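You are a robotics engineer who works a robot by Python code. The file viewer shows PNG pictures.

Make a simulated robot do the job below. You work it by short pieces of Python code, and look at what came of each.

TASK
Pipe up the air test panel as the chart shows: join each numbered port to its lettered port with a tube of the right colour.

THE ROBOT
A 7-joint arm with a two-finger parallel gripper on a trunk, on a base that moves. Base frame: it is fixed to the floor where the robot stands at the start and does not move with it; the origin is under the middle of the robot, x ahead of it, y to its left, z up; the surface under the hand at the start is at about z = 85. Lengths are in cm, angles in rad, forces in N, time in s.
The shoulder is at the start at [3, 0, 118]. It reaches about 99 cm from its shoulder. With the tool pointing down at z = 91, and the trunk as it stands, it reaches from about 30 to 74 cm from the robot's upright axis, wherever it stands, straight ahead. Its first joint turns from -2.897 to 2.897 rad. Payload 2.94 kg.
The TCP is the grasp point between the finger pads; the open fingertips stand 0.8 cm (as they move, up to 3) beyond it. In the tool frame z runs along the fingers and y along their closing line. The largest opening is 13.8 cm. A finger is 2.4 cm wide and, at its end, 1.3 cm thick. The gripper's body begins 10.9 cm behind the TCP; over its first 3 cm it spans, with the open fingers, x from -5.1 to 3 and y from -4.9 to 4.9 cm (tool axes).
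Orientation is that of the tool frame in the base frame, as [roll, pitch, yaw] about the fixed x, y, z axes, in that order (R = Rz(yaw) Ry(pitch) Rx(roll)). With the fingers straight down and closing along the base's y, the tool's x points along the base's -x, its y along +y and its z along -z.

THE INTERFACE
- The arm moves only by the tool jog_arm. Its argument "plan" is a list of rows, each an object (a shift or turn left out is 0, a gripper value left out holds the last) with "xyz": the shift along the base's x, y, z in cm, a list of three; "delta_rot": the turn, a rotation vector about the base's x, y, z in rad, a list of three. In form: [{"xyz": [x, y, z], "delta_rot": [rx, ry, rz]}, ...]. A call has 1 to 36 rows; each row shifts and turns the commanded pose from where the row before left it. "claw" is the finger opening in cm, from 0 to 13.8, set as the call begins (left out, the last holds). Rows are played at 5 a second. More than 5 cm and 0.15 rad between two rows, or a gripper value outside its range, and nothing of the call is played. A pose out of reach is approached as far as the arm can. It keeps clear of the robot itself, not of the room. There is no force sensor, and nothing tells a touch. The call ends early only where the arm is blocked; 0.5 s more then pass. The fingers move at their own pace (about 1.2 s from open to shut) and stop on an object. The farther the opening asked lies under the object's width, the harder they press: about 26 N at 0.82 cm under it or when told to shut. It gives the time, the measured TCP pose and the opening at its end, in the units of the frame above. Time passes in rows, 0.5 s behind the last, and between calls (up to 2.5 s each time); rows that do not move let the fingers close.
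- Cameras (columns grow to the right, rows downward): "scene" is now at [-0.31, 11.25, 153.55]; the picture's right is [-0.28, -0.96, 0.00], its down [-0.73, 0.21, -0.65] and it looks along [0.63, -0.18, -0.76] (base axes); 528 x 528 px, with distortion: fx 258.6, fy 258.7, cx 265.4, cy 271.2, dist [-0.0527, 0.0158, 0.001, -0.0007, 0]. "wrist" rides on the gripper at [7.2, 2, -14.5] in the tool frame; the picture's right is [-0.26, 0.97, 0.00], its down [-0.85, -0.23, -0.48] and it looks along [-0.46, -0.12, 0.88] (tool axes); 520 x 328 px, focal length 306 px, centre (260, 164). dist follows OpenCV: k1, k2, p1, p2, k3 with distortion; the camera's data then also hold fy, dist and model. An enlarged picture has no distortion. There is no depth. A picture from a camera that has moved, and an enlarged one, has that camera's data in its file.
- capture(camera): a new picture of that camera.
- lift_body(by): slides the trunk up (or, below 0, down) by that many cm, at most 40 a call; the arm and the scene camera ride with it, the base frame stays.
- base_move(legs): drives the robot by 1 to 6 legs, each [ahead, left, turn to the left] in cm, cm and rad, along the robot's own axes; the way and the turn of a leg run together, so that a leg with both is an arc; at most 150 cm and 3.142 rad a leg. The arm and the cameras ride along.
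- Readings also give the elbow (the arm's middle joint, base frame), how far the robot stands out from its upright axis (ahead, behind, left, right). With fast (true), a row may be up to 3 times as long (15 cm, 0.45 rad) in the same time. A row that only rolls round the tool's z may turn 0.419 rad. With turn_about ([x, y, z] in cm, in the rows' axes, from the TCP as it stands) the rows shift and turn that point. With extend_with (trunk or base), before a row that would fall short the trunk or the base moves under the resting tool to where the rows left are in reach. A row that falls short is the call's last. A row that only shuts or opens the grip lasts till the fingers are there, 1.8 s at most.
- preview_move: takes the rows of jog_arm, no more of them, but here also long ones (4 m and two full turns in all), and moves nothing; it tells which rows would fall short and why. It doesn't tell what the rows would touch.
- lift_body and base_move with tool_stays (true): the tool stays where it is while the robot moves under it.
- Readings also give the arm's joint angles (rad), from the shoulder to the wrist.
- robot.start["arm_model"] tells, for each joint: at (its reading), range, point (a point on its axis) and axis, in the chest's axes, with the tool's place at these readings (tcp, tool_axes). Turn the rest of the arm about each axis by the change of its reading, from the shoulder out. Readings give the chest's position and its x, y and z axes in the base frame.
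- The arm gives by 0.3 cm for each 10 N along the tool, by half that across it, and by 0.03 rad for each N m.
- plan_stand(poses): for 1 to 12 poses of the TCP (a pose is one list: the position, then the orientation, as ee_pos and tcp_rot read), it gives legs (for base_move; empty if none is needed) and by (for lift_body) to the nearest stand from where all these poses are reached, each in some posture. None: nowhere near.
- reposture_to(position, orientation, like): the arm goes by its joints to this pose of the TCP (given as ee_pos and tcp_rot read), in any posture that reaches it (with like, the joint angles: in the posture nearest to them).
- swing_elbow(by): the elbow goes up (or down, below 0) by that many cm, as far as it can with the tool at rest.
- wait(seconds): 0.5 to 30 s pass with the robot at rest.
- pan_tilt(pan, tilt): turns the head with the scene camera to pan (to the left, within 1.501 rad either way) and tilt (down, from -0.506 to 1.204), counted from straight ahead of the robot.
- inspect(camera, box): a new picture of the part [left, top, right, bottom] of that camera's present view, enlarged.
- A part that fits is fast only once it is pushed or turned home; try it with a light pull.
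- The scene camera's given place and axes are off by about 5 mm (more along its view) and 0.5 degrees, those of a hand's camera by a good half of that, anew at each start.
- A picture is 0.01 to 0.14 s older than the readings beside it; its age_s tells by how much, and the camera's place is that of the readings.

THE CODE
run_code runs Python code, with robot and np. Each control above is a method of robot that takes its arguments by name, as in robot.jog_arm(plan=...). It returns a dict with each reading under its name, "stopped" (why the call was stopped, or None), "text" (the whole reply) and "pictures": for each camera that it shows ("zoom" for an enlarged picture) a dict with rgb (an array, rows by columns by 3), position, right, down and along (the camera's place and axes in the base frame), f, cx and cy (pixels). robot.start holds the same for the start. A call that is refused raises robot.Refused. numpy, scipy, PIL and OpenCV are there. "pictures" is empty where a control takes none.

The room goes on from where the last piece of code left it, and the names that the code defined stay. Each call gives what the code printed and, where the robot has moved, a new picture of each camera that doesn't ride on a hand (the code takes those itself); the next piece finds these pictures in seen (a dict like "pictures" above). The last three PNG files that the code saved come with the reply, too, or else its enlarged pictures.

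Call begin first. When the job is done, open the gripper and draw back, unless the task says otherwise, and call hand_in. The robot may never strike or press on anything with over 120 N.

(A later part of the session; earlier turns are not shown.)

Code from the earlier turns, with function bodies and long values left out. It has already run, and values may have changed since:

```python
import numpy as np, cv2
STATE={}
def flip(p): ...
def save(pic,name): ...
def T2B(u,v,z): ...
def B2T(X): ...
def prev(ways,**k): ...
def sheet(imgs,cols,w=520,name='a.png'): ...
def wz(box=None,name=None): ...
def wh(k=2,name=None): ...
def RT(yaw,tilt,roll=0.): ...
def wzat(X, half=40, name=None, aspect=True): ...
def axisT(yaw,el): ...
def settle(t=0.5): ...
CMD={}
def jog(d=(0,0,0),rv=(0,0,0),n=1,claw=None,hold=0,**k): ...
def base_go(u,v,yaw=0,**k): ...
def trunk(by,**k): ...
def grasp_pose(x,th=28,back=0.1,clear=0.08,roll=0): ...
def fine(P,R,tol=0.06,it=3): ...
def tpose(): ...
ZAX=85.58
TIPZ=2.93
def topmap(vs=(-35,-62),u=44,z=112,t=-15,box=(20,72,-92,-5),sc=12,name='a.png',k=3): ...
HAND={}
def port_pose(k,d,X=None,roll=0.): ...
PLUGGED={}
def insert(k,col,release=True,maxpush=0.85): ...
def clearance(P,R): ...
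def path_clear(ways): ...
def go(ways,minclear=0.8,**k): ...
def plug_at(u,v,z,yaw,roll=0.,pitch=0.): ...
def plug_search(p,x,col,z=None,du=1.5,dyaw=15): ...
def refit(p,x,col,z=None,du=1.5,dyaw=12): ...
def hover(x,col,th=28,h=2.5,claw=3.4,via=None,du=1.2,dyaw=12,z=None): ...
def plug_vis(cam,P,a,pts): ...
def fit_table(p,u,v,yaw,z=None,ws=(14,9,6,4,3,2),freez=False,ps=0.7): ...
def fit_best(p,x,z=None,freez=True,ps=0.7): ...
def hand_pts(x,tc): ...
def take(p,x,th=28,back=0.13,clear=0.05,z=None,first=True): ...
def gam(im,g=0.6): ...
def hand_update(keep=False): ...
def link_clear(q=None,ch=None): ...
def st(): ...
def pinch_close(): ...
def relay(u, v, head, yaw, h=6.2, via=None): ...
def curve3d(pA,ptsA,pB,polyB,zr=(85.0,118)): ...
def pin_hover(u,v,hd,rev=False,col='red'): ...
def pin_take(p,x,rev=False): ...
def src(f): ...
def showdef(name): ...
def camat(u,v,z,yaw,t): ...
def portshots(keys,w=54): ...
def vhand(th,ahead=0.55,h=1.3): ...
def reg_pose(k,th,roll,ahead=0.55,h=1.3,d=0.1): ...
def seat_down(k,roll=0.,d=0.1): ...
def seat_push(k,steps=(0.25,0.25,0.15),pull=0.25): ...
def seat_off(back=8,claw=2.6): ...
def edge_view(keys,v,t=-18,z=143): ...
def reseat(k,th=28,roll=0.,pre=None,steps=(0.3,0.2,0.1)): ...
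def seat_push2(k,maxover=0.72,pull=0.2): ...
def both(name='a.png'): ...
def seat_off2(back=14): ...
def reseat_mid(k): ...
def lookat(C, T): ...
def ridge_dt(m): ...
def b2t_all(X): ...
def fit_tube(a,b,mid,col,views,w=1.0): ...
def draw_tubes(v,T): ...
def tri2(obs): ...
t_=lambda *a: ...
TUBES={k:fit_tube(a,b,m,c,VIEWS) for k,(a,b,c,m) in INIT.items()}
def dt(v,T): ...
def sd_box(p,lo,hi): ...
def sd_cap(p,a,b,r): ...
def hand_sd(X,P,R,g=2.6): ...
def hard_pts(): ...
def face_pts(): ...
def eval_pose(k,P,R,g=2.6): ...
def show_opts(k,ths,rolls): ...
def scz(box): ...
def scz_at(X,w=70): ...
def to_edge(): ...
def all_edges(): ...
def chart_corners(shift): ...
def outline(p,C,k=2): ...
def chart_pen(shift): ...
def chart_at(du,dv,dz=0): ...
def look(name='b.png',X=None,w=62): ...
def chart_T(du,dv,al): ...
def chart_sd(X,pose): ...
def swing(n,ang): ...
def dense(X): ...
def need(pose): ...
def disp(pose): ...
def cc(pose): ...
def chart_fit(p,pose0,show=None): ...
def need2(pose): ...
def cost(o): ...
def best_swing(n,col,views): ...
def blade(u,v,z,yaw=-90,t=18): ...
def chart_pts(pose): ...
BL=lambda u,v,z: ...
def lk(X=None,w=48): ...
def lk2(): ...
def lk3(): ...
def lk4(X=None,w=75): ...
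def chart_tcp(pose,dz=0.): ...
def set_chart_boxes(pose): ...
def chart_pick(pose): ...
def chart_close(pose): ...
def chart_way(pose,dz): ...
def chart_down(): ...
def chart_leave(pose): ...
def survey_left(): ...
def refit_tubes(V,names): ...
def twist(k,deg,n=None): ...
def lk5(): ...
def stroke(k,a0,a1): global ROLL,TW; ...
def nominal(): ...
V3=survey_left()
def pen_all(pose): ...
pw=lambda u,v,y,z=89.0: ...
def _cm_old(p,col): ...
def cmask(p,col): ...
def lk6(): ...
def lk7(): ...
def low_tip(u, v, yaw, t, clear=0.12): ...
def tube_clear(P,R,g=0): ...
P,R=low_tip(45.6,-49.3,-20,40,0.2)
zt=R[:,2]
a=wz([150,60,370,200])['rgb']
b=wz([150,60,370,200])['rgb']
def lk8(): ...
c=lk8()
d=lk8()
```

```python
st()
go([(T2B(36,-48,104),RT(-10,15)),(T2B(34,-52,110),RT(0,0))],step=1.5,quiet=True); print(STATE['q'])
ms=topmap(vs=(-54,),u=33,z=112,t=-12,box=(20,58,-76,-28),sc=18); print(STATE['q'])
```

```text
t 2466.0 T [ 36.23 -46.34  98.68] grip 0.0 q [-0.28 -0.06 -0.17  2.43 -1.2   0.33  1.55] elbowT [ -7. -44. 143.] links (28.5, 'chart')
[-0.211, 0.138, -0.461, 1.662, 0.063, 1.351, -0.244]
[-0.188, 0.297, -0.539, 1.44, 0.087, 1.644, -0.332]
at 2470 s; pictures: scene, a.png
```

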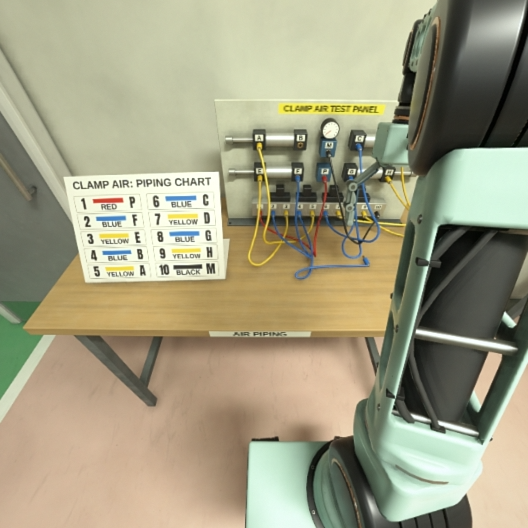

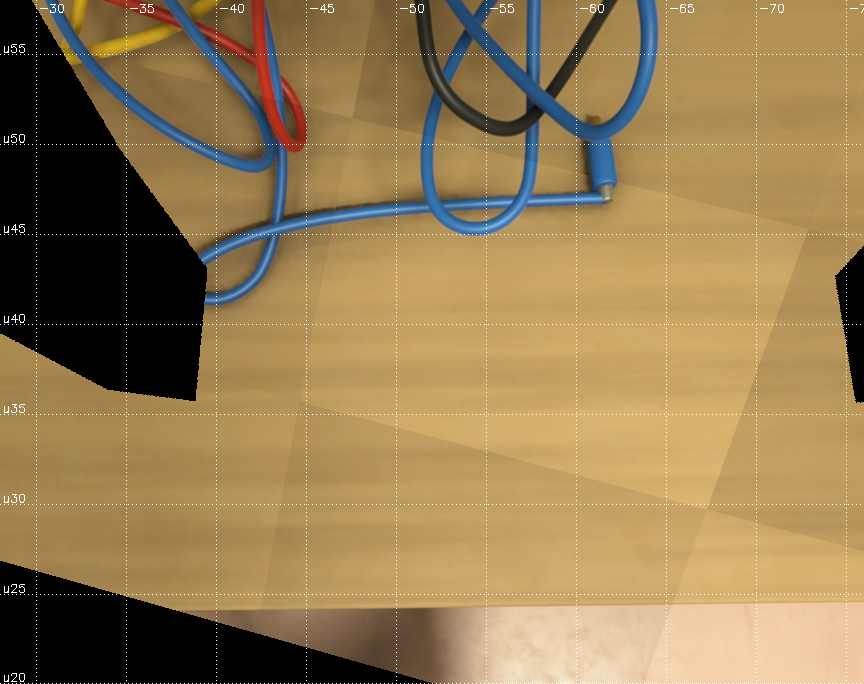

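```python
FV=[flip(v) for v in V3]
xg=np.array([50.2,-61.2,ZAX,9,0.])
for th in (32,38,42,46,50):
    P,R=grasp_pose(xg,th,0.13,0.05); a=axisT(9,0)
    print(th,tube_clear(P,R,2.8),'| +1',tube_clear(P+[0,0,1],R,2.8),'| +2.5',tube_clear(P+[0,0,2.5],R,2.8),'| back',tube_clear(P+[0,0,2]-4*a,R,2.8),tube_clear(P+[0,0,2]-8*a,R,2.8),clearance(P,R))
```

```text
32 [(-1.2, '6C'), (1.1, '8G')] | +1 [(-0.5, '6C'), (1.0, '8G')] | +2.5 [(-0.1, '6C'), (0.9, '8G')] | back [(2.7, '8G'), (2.9, '6C')] [(5.3, '8G'), (6.5, '6C')] (6.4, 'table', 0)
38 [(-0.4, '6C'), (1.4, '8G')] | +1 [(0.1, '6C'), (1.3, '8G')] | +2.5 [(0.8, '6C'), (1.0, '8G')] | back [(3.0, '8G'), (4.0, '6C')] [(5.5, '8G'), (7.6, '6C')] (5.8, 'table', 0)
42 [(0.3, '6C'), (1.7, '8G')] | +1 [(0.6, '6C'), (1.5, '8G')] | +2.5 [(1.2, '8G'), (1.4, '6C')] | back [(3.2, '8G'), (4.7, '6C')] [(5.7, '8G'), (7.9, '6C')] (5.4, 'table', 0)
46 [(1.2, '6C'), (2.0, '8G')] | +1 [(1.3, '6C'), (1.7, '8G')] | +2.5 [(1.4, '8G'), (2.0, '6C')] | back [(3.4, '8G'), (5.2, '6C')] [(5.7, '8G'), (8.1, '10M')] (4.9, 'table', 4)
50 [(2.1, '6C'), (2.4, '8G')] | +1 [(2.0, '8G'), (2.1, '6C')] | +2.5 [(1.5, '8G'), (2.5, '6C')] | back [(3.6, '8G'), (5.6, '10M')] [(5.8, '8G'), (8.1, '10M')] (3.6, 'table', 4)
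at 2470 s; pictures: none, as the robot has not moved
```

```python
base_go(-14,-44); trunk(-2)
P,R=grasp_pose(xg,45,0.13,0.05); a=axisT(9,0)
ws=[(P+[0,0,12]-9*a,R),(P+[0,0,4]-5*a,R),(P+[0,0,2.0]-2*a,R),(P+[0,0,2.0],R)]
print([tube_clear(*w,2.8)[0] for w in ws]); print(prev(ws))
go(ws[:1],claw=2.8,quiet=True); print(STATE['q']); go(ws[1:],step=1.0,quiet=True); settle(); print(STATE['q'])
ph=wzat(T2B(*xg[:3])-axisT(xg[3],0)*0.8,56); xh,o=refit(ph,xg,'blue',None,1.2,12); print(xh,ph['good'])
sheet([gam(o,0.8),gam(flip(wh(1))['rgb'],0.8)],2,760,'a.png')
```

```text
base [-13.95 -44.17   0.5 ] None tcp [ 30.346 -54.212 112.25 ]
trunk left [-26.2, 19.1] None
[(3.0, '6C'), (3.2, '8G'), (2.3, '8G'), (1.4, '8G')]
every row is in reach
[0.178, 0.161, -0.51, 2.138, 1.25, 0.649, -1.775]
[0.188, 0.511, -0.377, 2.0, 1.681, 0.593, -2.073]
fit [ 50.115 -61.199  85.58    8.071] search 0.5 {'n': 51, 'inl': 1.0, 'med': 0.22}
[ 50.115 -61.199  85.58    8.071  -0.001] True
at 2479 s; pictures: scene, a.png
```

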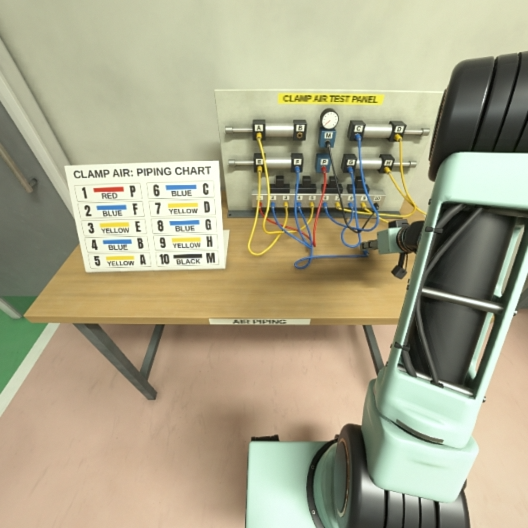

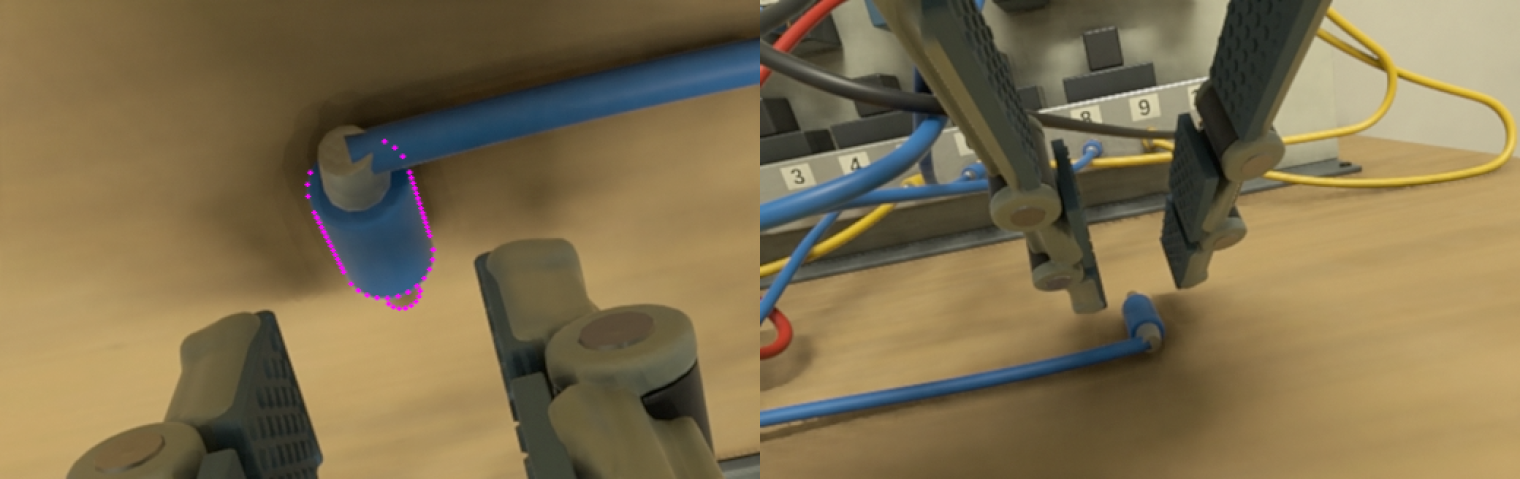

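```python
o=take(ph,xh,th=45,back=0.08,clear=0.03)
jog(np.array([0,0,1.2])-axisT(8,0)*0.6,n=3); settle(); print(STATE['grip'])
o2=hand_update(keep=True); print(HAND['x'])
sheet([gam(o,0.8),gam(o2,0.8)],2,760,'a.png')
```

```text
low [ 50.154 -61.224  85.523   8.113  -0.351] {'n': 49, 'inl': 1.0, 'med': 0.14}
 down [ 50.304 -61.184  85.564   8.047  -0.058] {'n': 48, 'inl': 0.9, 'med': 0.15} e [ 0.086 -0.084 -0.122]
 down [ 50.306 -61.174  85.543   8.136  -0.075] {'n': 48, 'inl': 0.96, 'med': 0.15} e [ 0.082 -0.082 -0.111]
 down [ 50.284 -61.108  85.583   8.1    -0.041] {'n': 48, 'inl': 0.94, 'med': 0.16} e [ 0.079 -0.076 -0.115]
 tool [-0.48  -0.085  3.844] ahead of finger 0.14 grip 1.38
1.38
 hand [ -0.479  -0.055   3.791 -44.893   0.2  ] d [ 0.001 -0.02  -0.053  0.399  0.2  ] {'n': 26, 'inl': 0.65, 'med': 0.87} 1.38
[ -0.48   -0.035   3.844 -45.293   0.   ]
at 2486 s; pictures: scene, a.png
```

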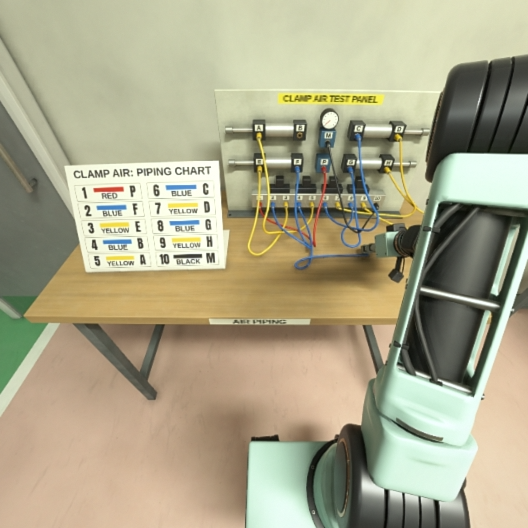

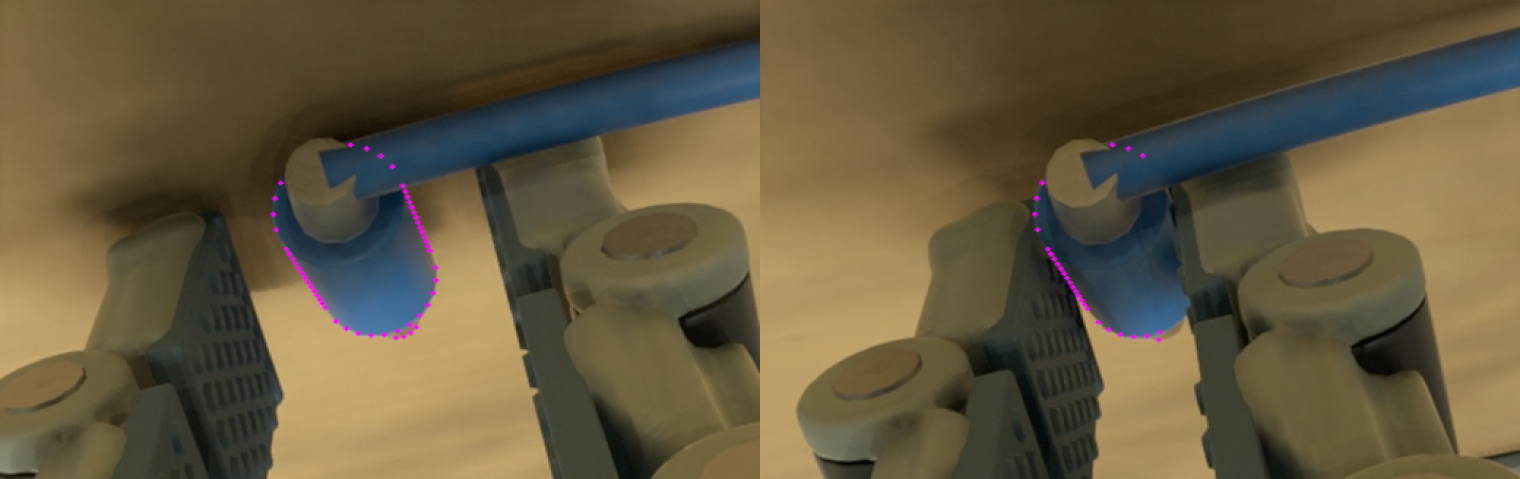

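```python
st(); print(HAND.get('x'),PLUGGED.keys())
HAND['roll']=0.
ws=[plug_at(45.5,-62,87.3,0),plug_at(42,-62.5,88.5,-12,0,-8),plug_at(39,-61.5,91,-22,0,-22),plug_at(37.5,-57,97,-20,0,-28),plug_at(39,-50,105,-10,0,-25)]
print([tube_clear(*w,1.4)[0] for w in ws]); print([clearance(*w)[:2] for w in ws]); print(prev(ws))
save(dict(rgb=gam(flip(wh(1))['rgb'],0.8)),'a.png')
```

```text
t 2485.7 T [ 46.83 -61.51  88.71] grip 1.38 q [ 0.19  0.52 -0.37  2.02  1.74  0.58 -2.12] elbowT [  9. -49. 134.] links (17.5, 'table')
[ -0.48   -0.035   3.844 -45.293   0.   ] dict_keys(['8', 'G', '9', 'H', '7', 'D', '10', '6', 'C', '5', '3', '2', 'F', 'E', '1', 'P', 'A', 'M', '4'])
[(3.7, '8G'), (4.3, '8G'), (4.7, '8G'), (5.8, '8G'), (10.7, '10M')]
[(6.8, 'table'), (9.2, 'table'), (13.2, 'table'), (19.7, 'table'), (27.5, 'table')]
every row is in reach
at 2486 s; pictures: scene, a.png
```

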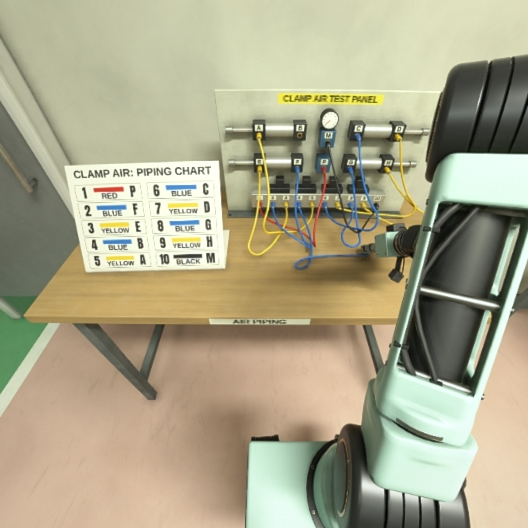

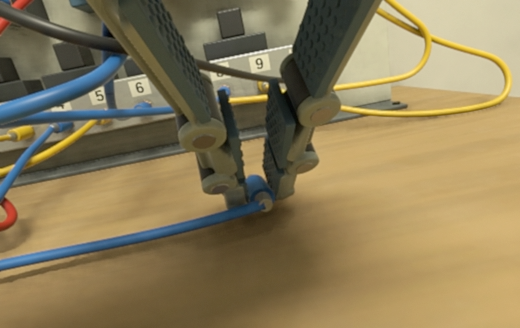

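```python
def lk9(): return cv2.resize(scz_at(T2B(45,-48,94),62),(700,700),interpolation=cv2.INTER_CUBIC)
go(ws[:3],step=0.8,astep=0.05,quiet=True); settle(); a=lk9(); W=[gam(flip(wh(1))['rgb'],0.8)]; print(STATE['grip'],STATE['q'])
go(ws[3:4],step=0.8,astep=0.05,quiet=True); settle(); b=lk9(); W.append(gam(flip(wh(1))['rgb'],0.8)); print(STATE['grip'],STATE['q'])
sheet([a,b],2,700,'a.png'); sheet(W,2,700,'b.png')
```

```text
1.38 [-0.506, 0.325, -0.969, 2.056, 0.527, 0.536, -0.394]
1.38 [-0.738, 0.23, -1.119, 1.936, 0.276, 0.812, -0.134]
at 2493 s; pictures: scene, a.png, b.png
```

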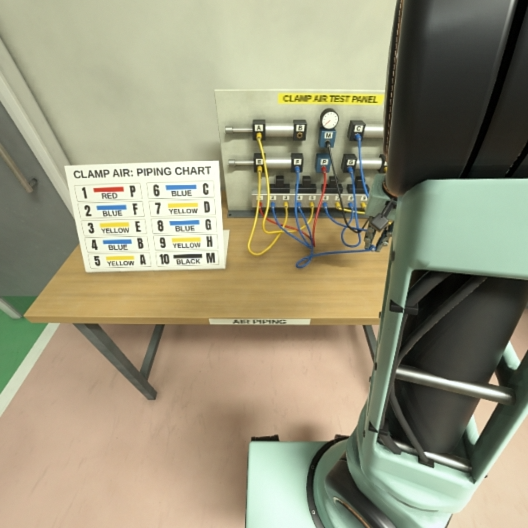

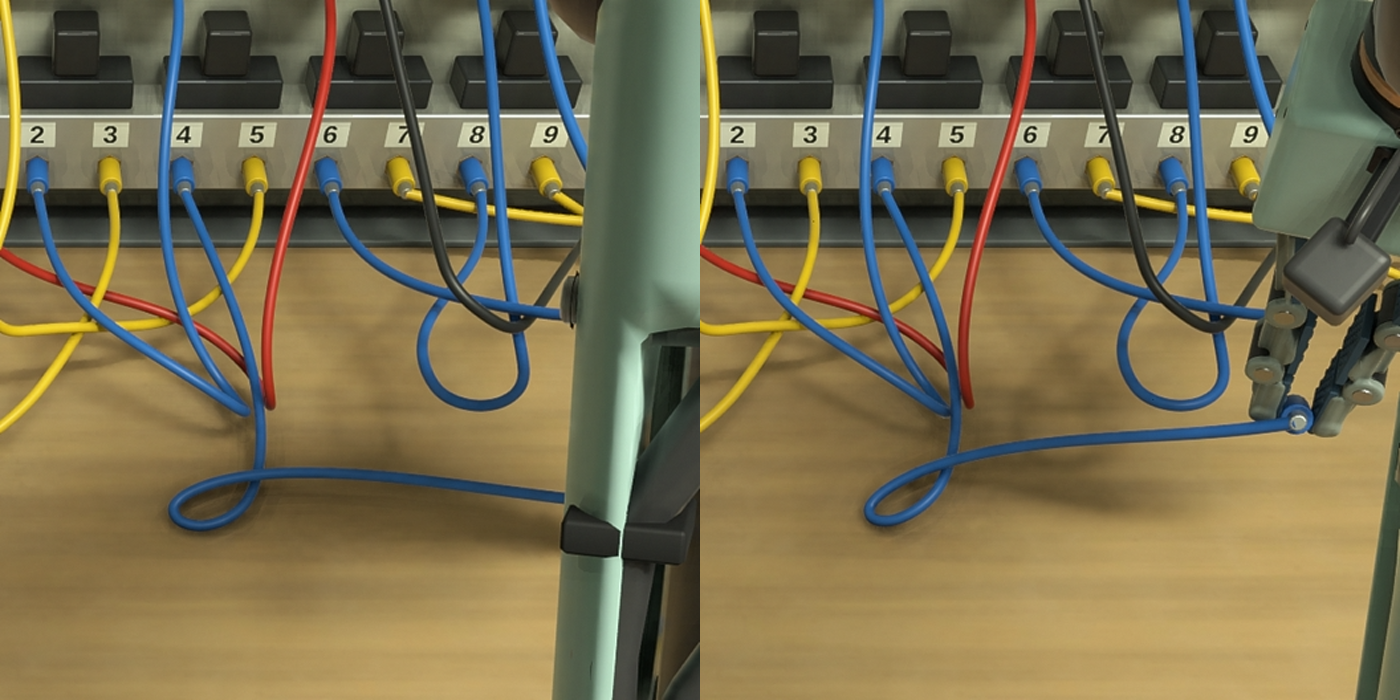

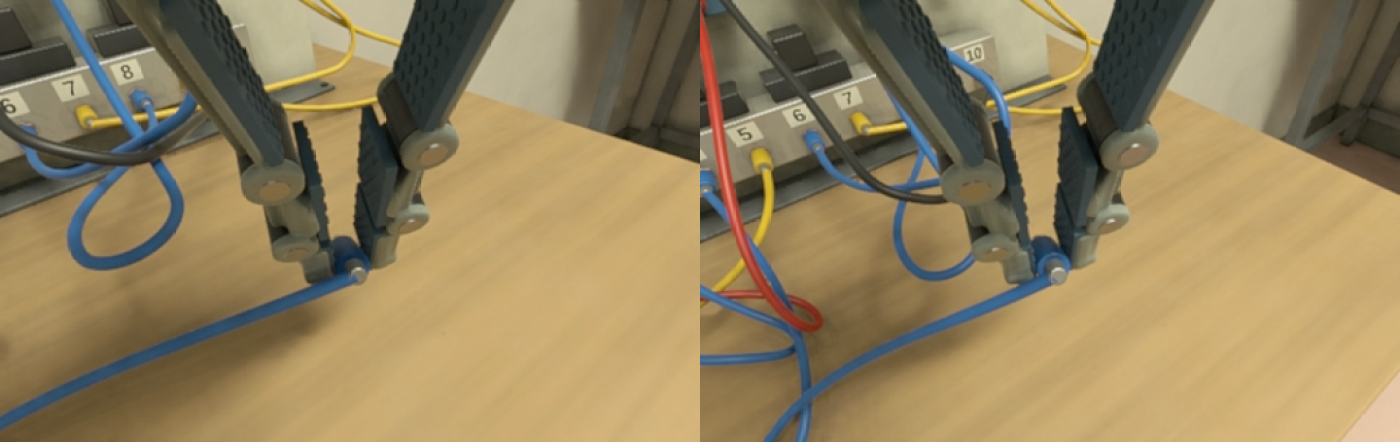

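```python
for n in ['plug_at','port_pose','insert','hand_update','go','measure','reg_pose','seat_down','seat_push2','twist','stroke','lk5']:
    try:
        showdef(n)
    except Exception as e:
        print(n,'ERR',e)
print(st())
r=robot.capture(camera='scene')
from PIL import Image
Image.fromarray(r['pictures']['scene']['rgb']).resize((1056,1056),Image.LANCZOS).save('a.png')
```

```text
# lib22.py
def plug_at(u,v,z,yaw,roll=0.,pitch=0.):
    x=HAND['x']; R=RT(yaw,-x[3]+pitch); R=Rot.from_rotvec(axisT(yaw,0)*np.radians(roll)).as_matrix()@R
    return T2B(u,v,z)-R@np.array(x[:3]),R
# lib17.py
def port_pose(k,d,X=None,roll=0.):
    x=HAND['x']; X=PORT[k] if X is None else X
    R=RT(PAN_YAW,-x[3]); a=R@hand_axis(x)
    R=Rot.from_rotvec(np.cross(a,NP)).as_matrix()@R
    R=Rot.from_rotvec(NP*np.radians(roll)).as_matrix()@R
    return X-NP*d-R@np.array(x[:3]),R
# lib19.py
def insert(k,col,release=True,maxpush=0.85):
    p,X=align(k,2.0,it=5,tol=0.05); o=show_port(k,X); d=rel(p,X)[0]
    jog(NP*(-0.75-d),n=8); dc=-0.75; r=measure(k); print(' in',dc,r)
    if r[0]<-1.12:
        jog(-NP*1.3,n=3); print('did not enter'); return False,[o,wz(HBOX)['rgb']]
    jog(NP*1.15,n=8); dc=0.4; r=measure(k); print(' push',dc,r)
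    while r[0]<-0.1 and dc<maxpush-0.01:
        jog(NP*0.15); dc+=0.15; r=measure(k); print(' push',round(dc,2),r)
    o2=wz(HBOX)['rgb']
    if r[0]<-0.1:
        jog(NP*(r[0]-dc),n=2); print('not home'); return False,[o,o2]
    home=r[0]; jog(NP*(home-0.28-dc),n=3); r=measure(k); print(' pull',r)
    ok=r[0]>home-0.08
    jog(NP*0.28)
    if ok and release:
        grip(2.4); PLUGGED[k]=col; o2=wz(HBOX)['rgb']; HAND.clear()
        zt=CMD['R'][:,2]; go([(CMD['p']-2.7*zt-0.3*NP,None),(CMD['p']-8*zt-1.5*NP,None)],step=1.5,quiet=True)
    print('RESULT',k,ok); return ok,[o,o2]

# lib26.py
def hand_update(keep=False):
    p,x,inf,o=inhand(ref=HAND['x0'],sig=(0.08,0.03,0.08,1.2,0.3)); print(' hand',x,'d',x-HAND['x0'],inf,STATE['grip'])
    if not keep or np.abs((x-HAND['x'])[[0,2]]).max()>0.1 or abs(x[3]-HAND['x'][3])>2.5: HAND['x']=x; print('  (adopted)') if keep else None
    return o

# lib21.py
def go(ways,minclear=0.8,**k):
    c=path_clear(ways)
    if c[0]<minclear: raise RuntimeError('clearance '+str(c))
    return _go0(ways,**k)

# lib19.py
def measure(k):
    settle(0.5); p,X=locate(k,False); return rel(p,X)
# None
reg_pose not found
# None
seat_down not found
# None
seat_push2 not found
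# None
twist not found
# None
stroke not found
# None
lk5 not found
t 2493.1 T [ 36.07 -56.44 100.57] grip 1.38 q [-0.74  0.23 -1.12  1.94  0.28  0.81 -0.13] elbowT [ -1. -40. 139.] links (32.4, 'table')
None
at 2493 s; pictures: a.png
```

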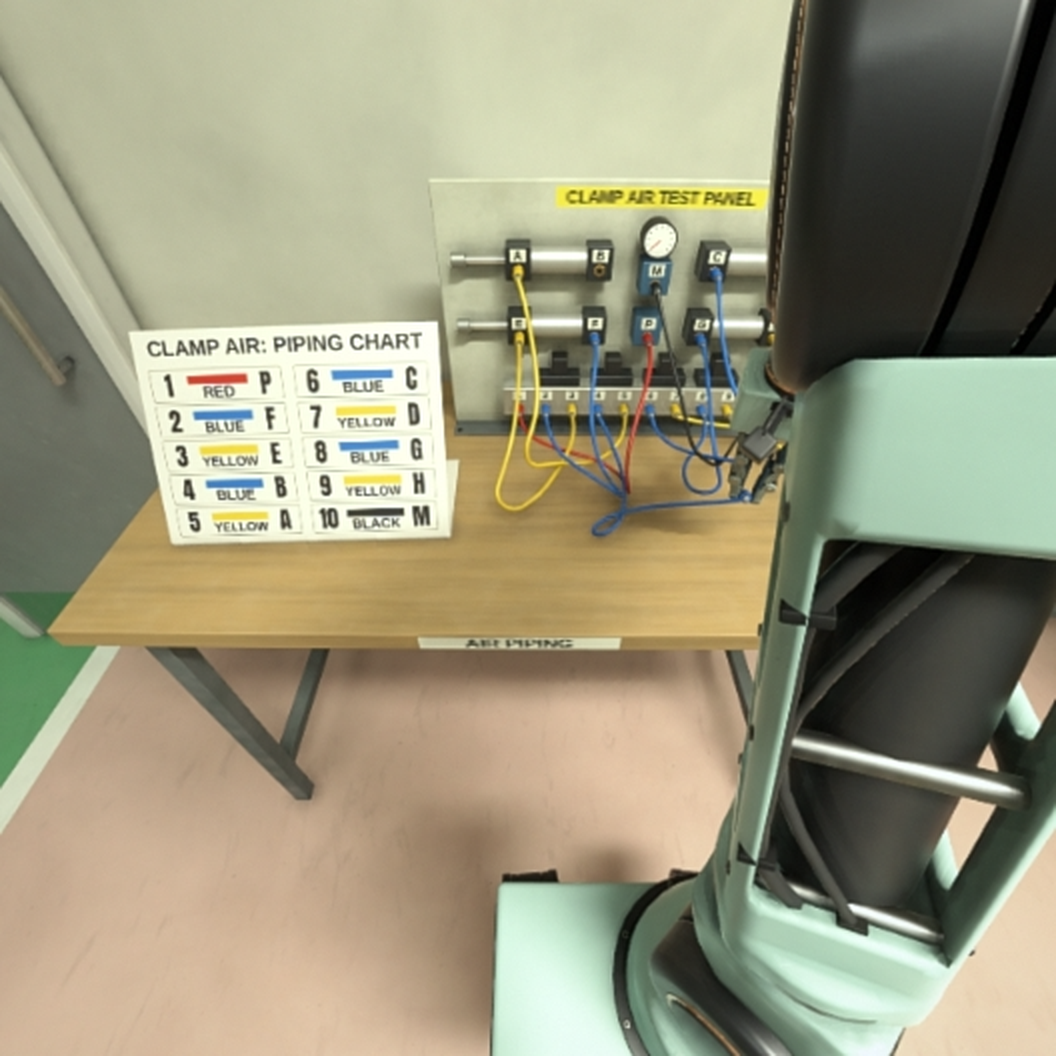

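```python
import inspect as _i, dis
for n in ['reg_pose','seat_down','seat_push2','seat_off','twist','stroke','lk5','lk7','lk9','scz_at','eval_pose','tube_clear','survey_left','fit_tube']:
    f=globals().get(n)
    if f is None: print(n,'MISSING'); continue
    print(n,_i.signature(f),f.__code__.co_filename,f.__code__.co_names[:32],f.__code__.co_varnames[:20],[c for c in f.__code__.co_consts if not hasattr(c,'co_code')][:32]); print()
a=scz_at(T2B(48,-46,95),120)
print(type(a))
a=a['rgb'] if isinstance(a,dict) else a
Image.fromarray(a).resize((900,900),Image.LANCZOS).save('a.png')
```

```text
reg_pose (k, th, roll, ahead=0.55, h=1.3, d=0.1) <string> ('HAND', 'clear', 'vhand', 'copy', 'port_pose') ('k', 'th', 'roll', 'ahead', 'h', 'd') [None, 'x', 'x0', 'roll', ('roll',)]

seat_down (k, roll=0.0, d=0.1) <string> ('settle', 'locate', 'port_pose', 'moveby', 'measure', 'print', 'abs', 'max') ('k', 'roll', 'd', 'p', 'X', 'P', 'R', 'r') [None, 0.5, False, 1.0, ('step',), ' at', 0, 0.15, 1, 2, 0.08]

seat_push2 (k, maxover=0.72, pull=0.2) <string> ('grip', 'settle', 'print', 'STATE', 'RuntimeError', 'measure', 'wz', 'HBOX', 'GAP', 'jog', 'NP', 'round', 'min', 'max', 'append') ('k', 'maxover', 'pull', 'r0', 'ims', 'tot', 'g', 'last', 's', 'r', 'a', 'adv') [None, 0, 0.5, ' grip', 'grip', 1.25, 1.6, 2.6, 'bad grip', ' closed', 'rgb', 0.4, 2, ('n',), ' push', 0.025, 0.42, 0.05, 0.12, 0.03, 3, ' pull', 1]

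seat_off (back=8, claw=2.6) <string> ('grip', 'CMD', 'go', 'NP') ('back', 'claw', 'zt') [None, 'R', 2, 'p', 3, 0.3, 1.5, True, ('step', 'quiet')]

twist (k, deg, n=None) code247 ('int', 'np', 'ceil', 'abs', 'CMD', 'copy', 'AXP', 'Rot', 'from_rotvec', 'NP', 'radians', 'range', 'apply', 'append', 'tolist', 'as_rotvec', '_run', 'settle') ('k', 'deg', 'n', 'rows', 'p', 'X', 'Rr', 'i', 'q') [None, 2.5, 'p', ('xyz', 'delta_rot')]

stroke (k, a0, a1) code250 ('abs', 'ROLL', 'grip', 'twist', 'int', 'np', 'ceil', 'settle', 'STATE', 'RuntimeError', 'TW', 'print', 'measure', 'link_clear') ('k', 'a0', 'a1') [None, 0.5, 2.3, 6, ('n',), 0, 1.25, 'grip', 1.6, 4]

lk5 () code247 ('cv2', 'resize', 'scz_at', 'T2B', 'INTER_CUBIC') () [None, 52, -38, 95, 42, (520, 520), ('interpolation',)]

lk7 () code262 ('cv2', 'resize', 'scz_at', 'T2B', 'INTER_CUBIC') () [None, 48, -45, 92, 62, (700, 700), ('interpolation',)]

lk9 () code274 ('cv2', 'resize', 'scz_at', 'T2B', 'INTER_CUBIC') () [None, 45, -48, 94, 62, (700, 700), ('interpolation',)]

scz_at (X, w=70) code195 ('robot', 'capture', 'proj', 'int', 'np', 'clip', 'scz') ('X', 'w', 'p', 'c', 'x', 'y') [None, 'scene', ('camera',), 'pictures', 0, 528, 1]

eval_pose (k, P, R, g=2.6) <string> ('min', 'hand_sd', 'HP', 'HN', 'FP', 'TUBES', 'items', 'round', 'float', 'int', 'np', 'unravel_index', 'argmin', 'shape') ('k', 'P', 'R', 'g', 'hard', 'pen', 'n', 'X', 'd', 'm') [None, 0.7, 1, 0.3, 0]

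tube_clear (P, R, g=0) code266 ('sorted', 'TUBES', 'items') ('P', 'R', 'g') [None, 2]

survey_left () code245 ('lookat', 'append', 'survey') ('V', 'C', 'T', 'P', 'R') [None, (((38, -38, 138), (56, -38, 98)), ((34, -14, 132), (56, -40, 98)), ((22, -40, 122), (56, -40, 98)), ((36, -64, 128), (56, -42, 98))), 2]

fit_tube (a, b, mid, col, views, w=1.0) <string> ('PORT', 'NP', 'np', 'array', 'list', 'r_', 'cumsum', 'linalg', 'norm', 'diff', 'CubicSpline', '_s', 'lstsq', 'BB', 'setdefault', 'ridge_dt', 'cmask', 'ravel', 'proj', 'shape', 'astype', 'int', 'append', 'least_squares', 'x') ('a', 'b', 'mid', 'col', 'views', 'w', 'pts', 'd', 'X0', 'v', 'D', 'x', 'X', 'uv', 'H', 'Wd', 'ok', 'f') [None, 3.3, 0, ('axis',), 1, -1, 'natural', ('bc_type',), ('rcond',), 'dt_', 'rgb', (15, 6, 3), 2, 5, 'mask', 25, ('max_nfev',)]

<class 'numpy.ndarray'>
at 2493 s; pictures: a.png
```

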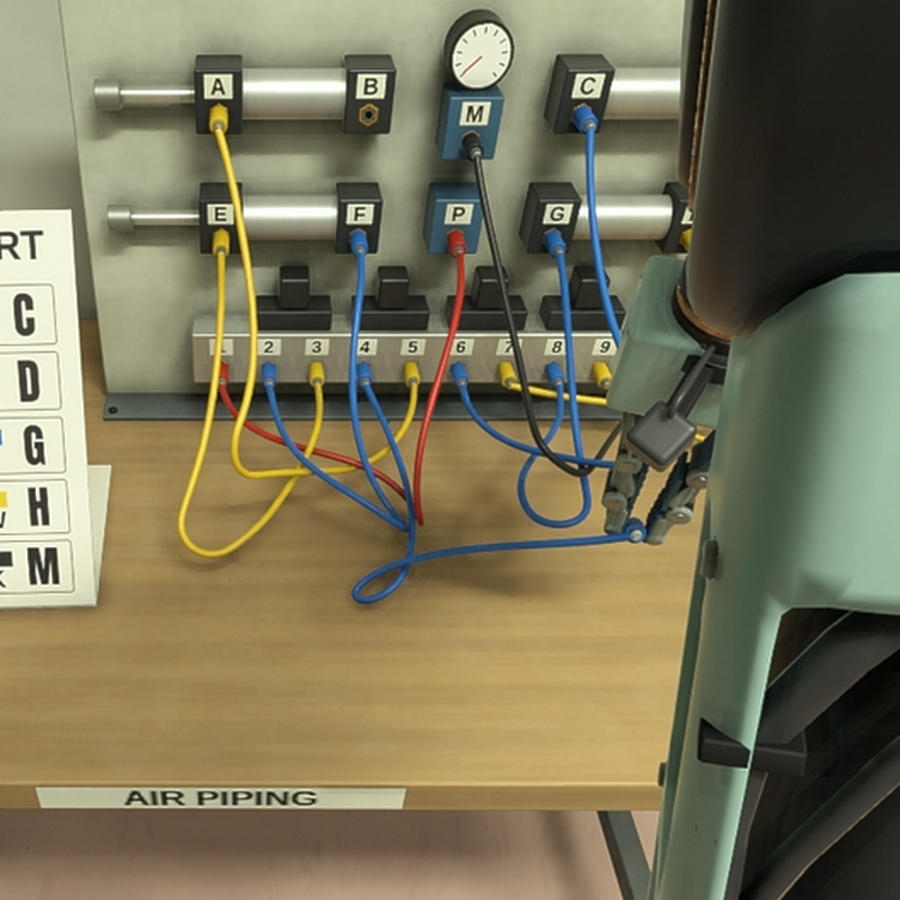

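```python
w1=plug_at(39,-52,105,-12,0,-25)
print(prev([w1]))
print(tube_clear(*w1,1.4))
go([w1],step=1.5,quiet=True)
st()
def lk10(): return cv2.resize(scz_at(T2B(50,-46,101),68),(800,800),interpolation=cv2.INTER_CUBIC)
a=lk10()
Image.fromarray(a).save('a.png')
```

```text
every row is in reach
[(9.4, '6C'), (10.5, '10M')]
t 2494.8 T [ 37.19 -51.55 108.5 ] grip 1.38 q [-0.93  0.06 -1.12  1.82  0.04  0.94  0.02] elbowT [ -6. -43. 140.] links (32.4, 'table')
at 2495 s; pictures: scene, a.png
```

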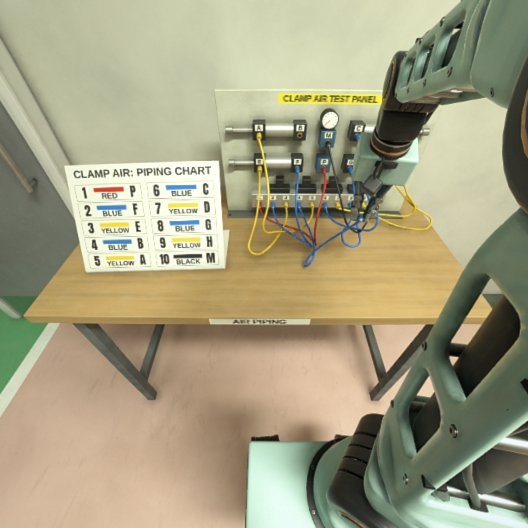

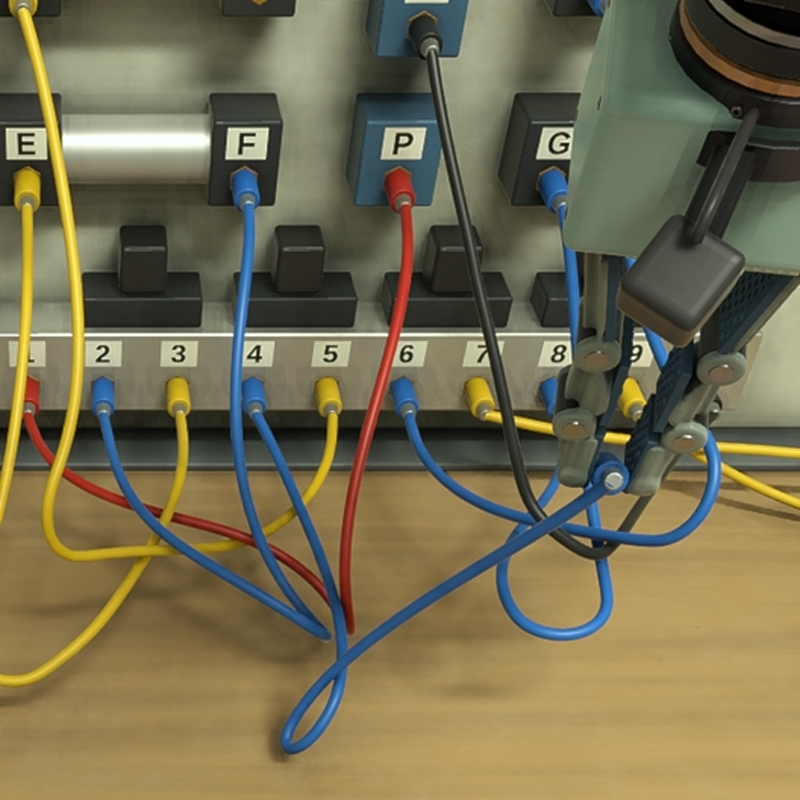

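```python
w1=plug_at(43,-47,110,-6,0,-15); w2=plug_at(49,-42,114,0,0,-5)
print(prev([w1,w2]))
print(tube_clear(*w1,1.4),tube_clear(*w2,1.4))
go([w1,w2],step=1.5,quiet=True)
st()
a=lk10()
Image.fromarray(a).save('a.png')
```

```text
every row is in reach
[(13.3, '10M'), (14.0, '6C')] [(15.2, '10M'), (16.2, '1P')]
t 2497.8 T [ 46.2  -41.82 116.64] grip 1.38 q [-1.    0.04 -0.99  1.72  0.02  0.69  0.03] elbowT [ -7. -43. 140.] links (32.4, 'table')
at 2498 s; pictures: scene, a.png
```

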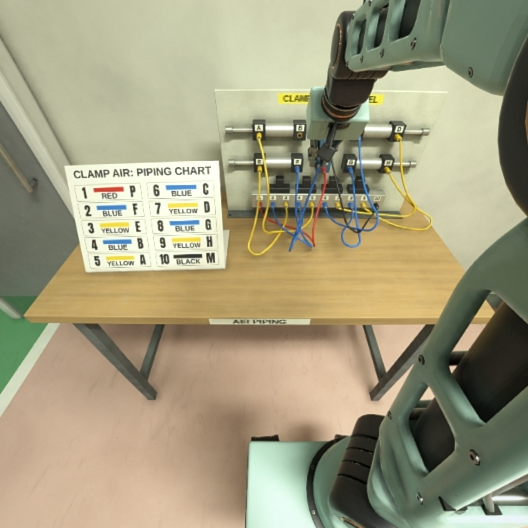

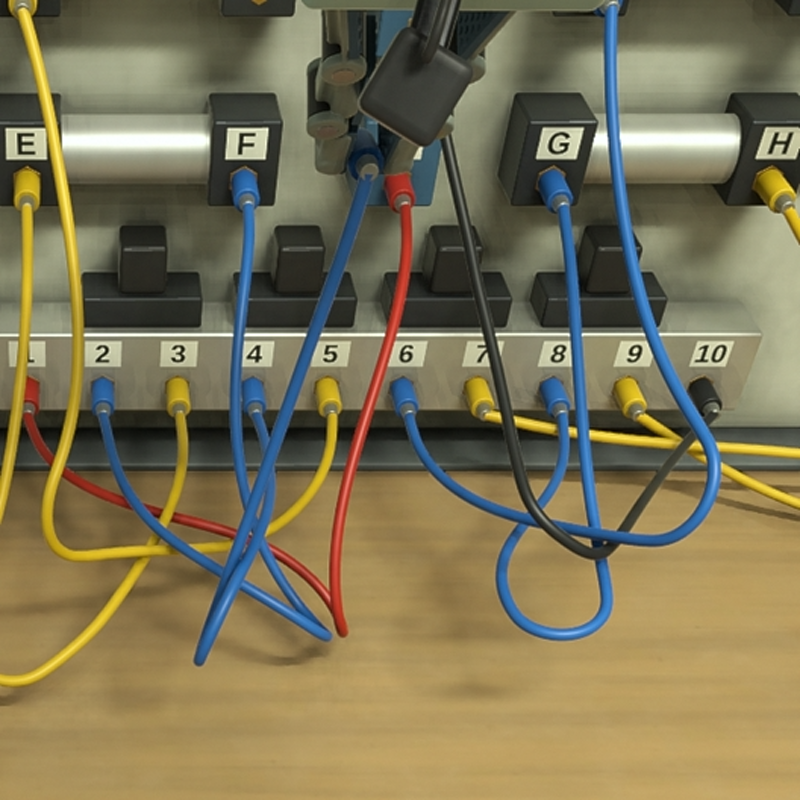

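```python
trunk(8,tool_stays=True)
base_go(-8,-50,tool_stays=True)
st()
w1=plug_at(56,-39.5,114.5,0,0,0); w2=port_pose('B',5)
print(prev([w1,w2]))
print(tube_clear(*w1,1.4),tube_clear(*w2,1.4))
go([w1,w2],step=1.5,quiet=True)
st()
o=hand_update(keep=True)
a=lk10()
print(type(o), getattr(o,'shape',None))
sheet([a,o,wh()['rgb']],2,600)
```

```text
trunk left [-34.2, 11.1] None
base [ -7.21 -50.24   0.44] None tcp [ 46.421 -41.864 116.48 ]
t 2503.2 T [ 46.38 -41.87 116.52] grip 1.38 q [-1.14 -0.12 -0.86  2.06 -0.53  0.52  0.64] elbowT [ -3. -53. 148.] links (32.3, 'table')
every row is in reach
[(11.2, '10M'), (11.6, '5A')] [(7.0, '10M'), (9.1, '5A')]
t 2505.7 T [ 59.61 -39.29 116.4 ] grip 1.38 q [-0.74  0.31 -0.65  1.71  0.11  0.39  0.12] elbowT [  7. -42. 146.] links (24.0, 'panel')
 hand [ -0.483  -0.057   3.792 -44.922   0.208] d [-0.003 -0.022 -0.052  0.371  0.208] {'n': 27, 'inl': 0.81, 'med': 0.62} 1.38
<class 'numpy.ndarray'> (328, 520, 3)
at 2506 s; pictures: scene, a.png
```

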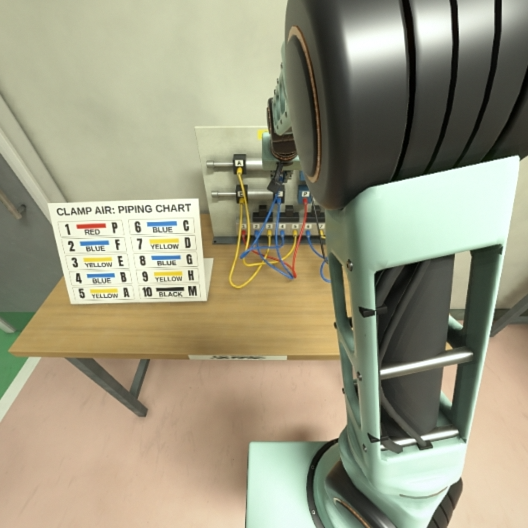

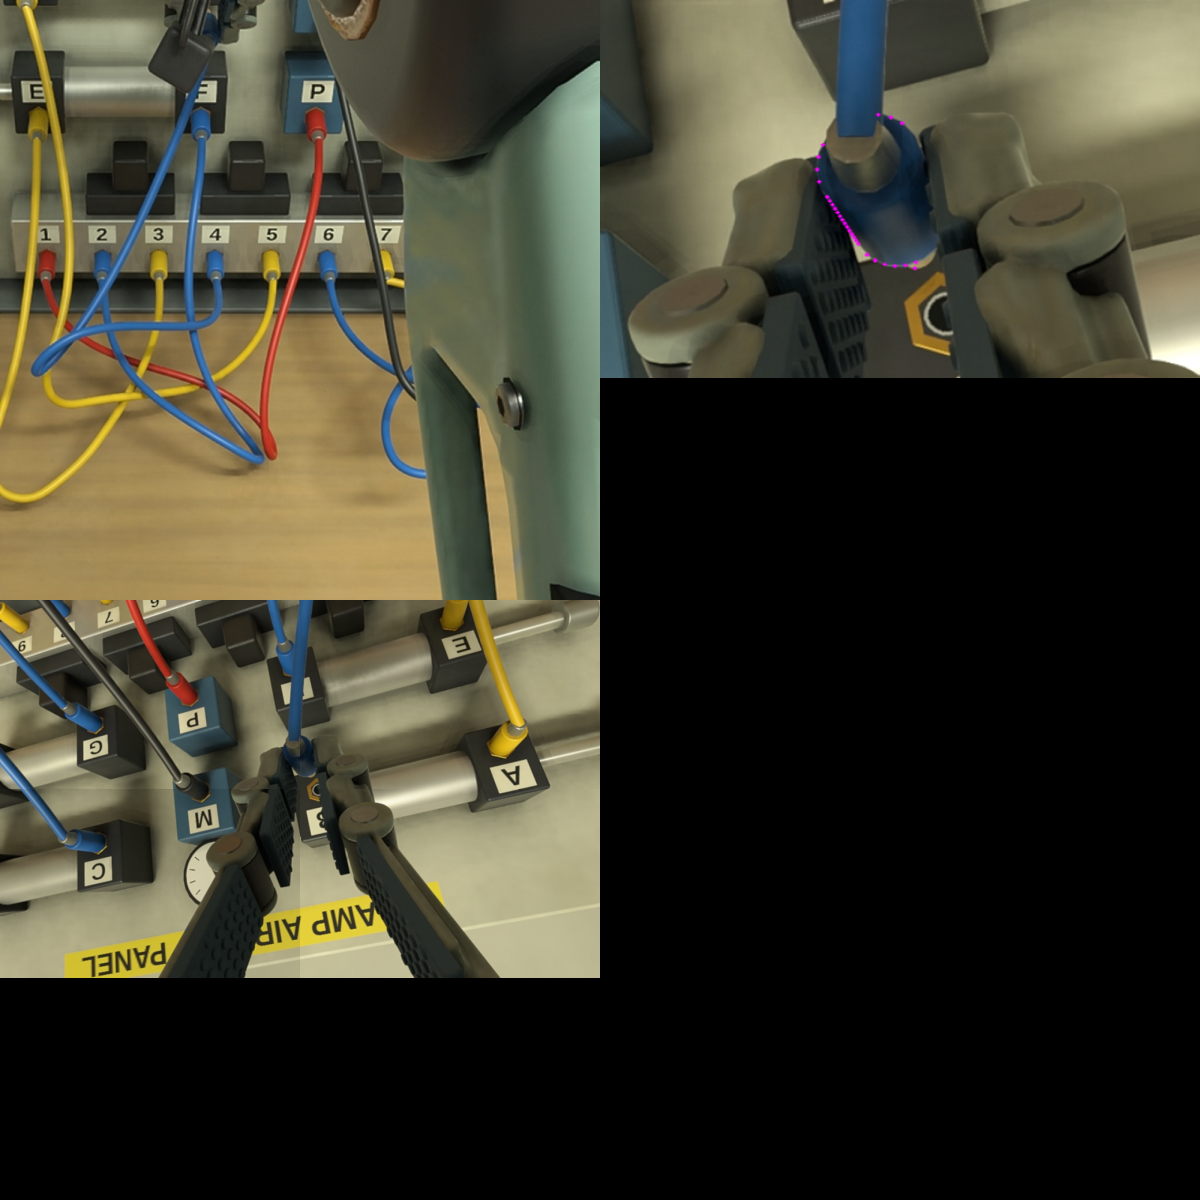

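```python
ok,ims=insert('B','blue',release=False)
st()
sheet([i if isinstance(i,np.ndarray) else i['rgb'] for i in ims]+[lk10()],2,600)
```

```text
aligned B it 4 feat 5 [-0.058  0.028  0.038] [-2.018 -0.068  0.021 -0.221  0.148]
 in -0.75 [-0.846 -0.06  -0.151 -0.186 -0.003]
 push 0.4 [-0.084 -0.049 -0.169  0.073 -0.47 ]
 pull [-0.083 -0.046 -0.131  0.17   0.128]
RESULT B True
t 2517.7 T [ 64.87 -39.26 116.34] grip 1.38 q [-0.58  0.44 -0.54  1.52  0.21  0.46  0.03] elbowT [ 11. -41. 143.] links (19.1, 'panel')
at 2518 s; pictures: scene, a.png
```

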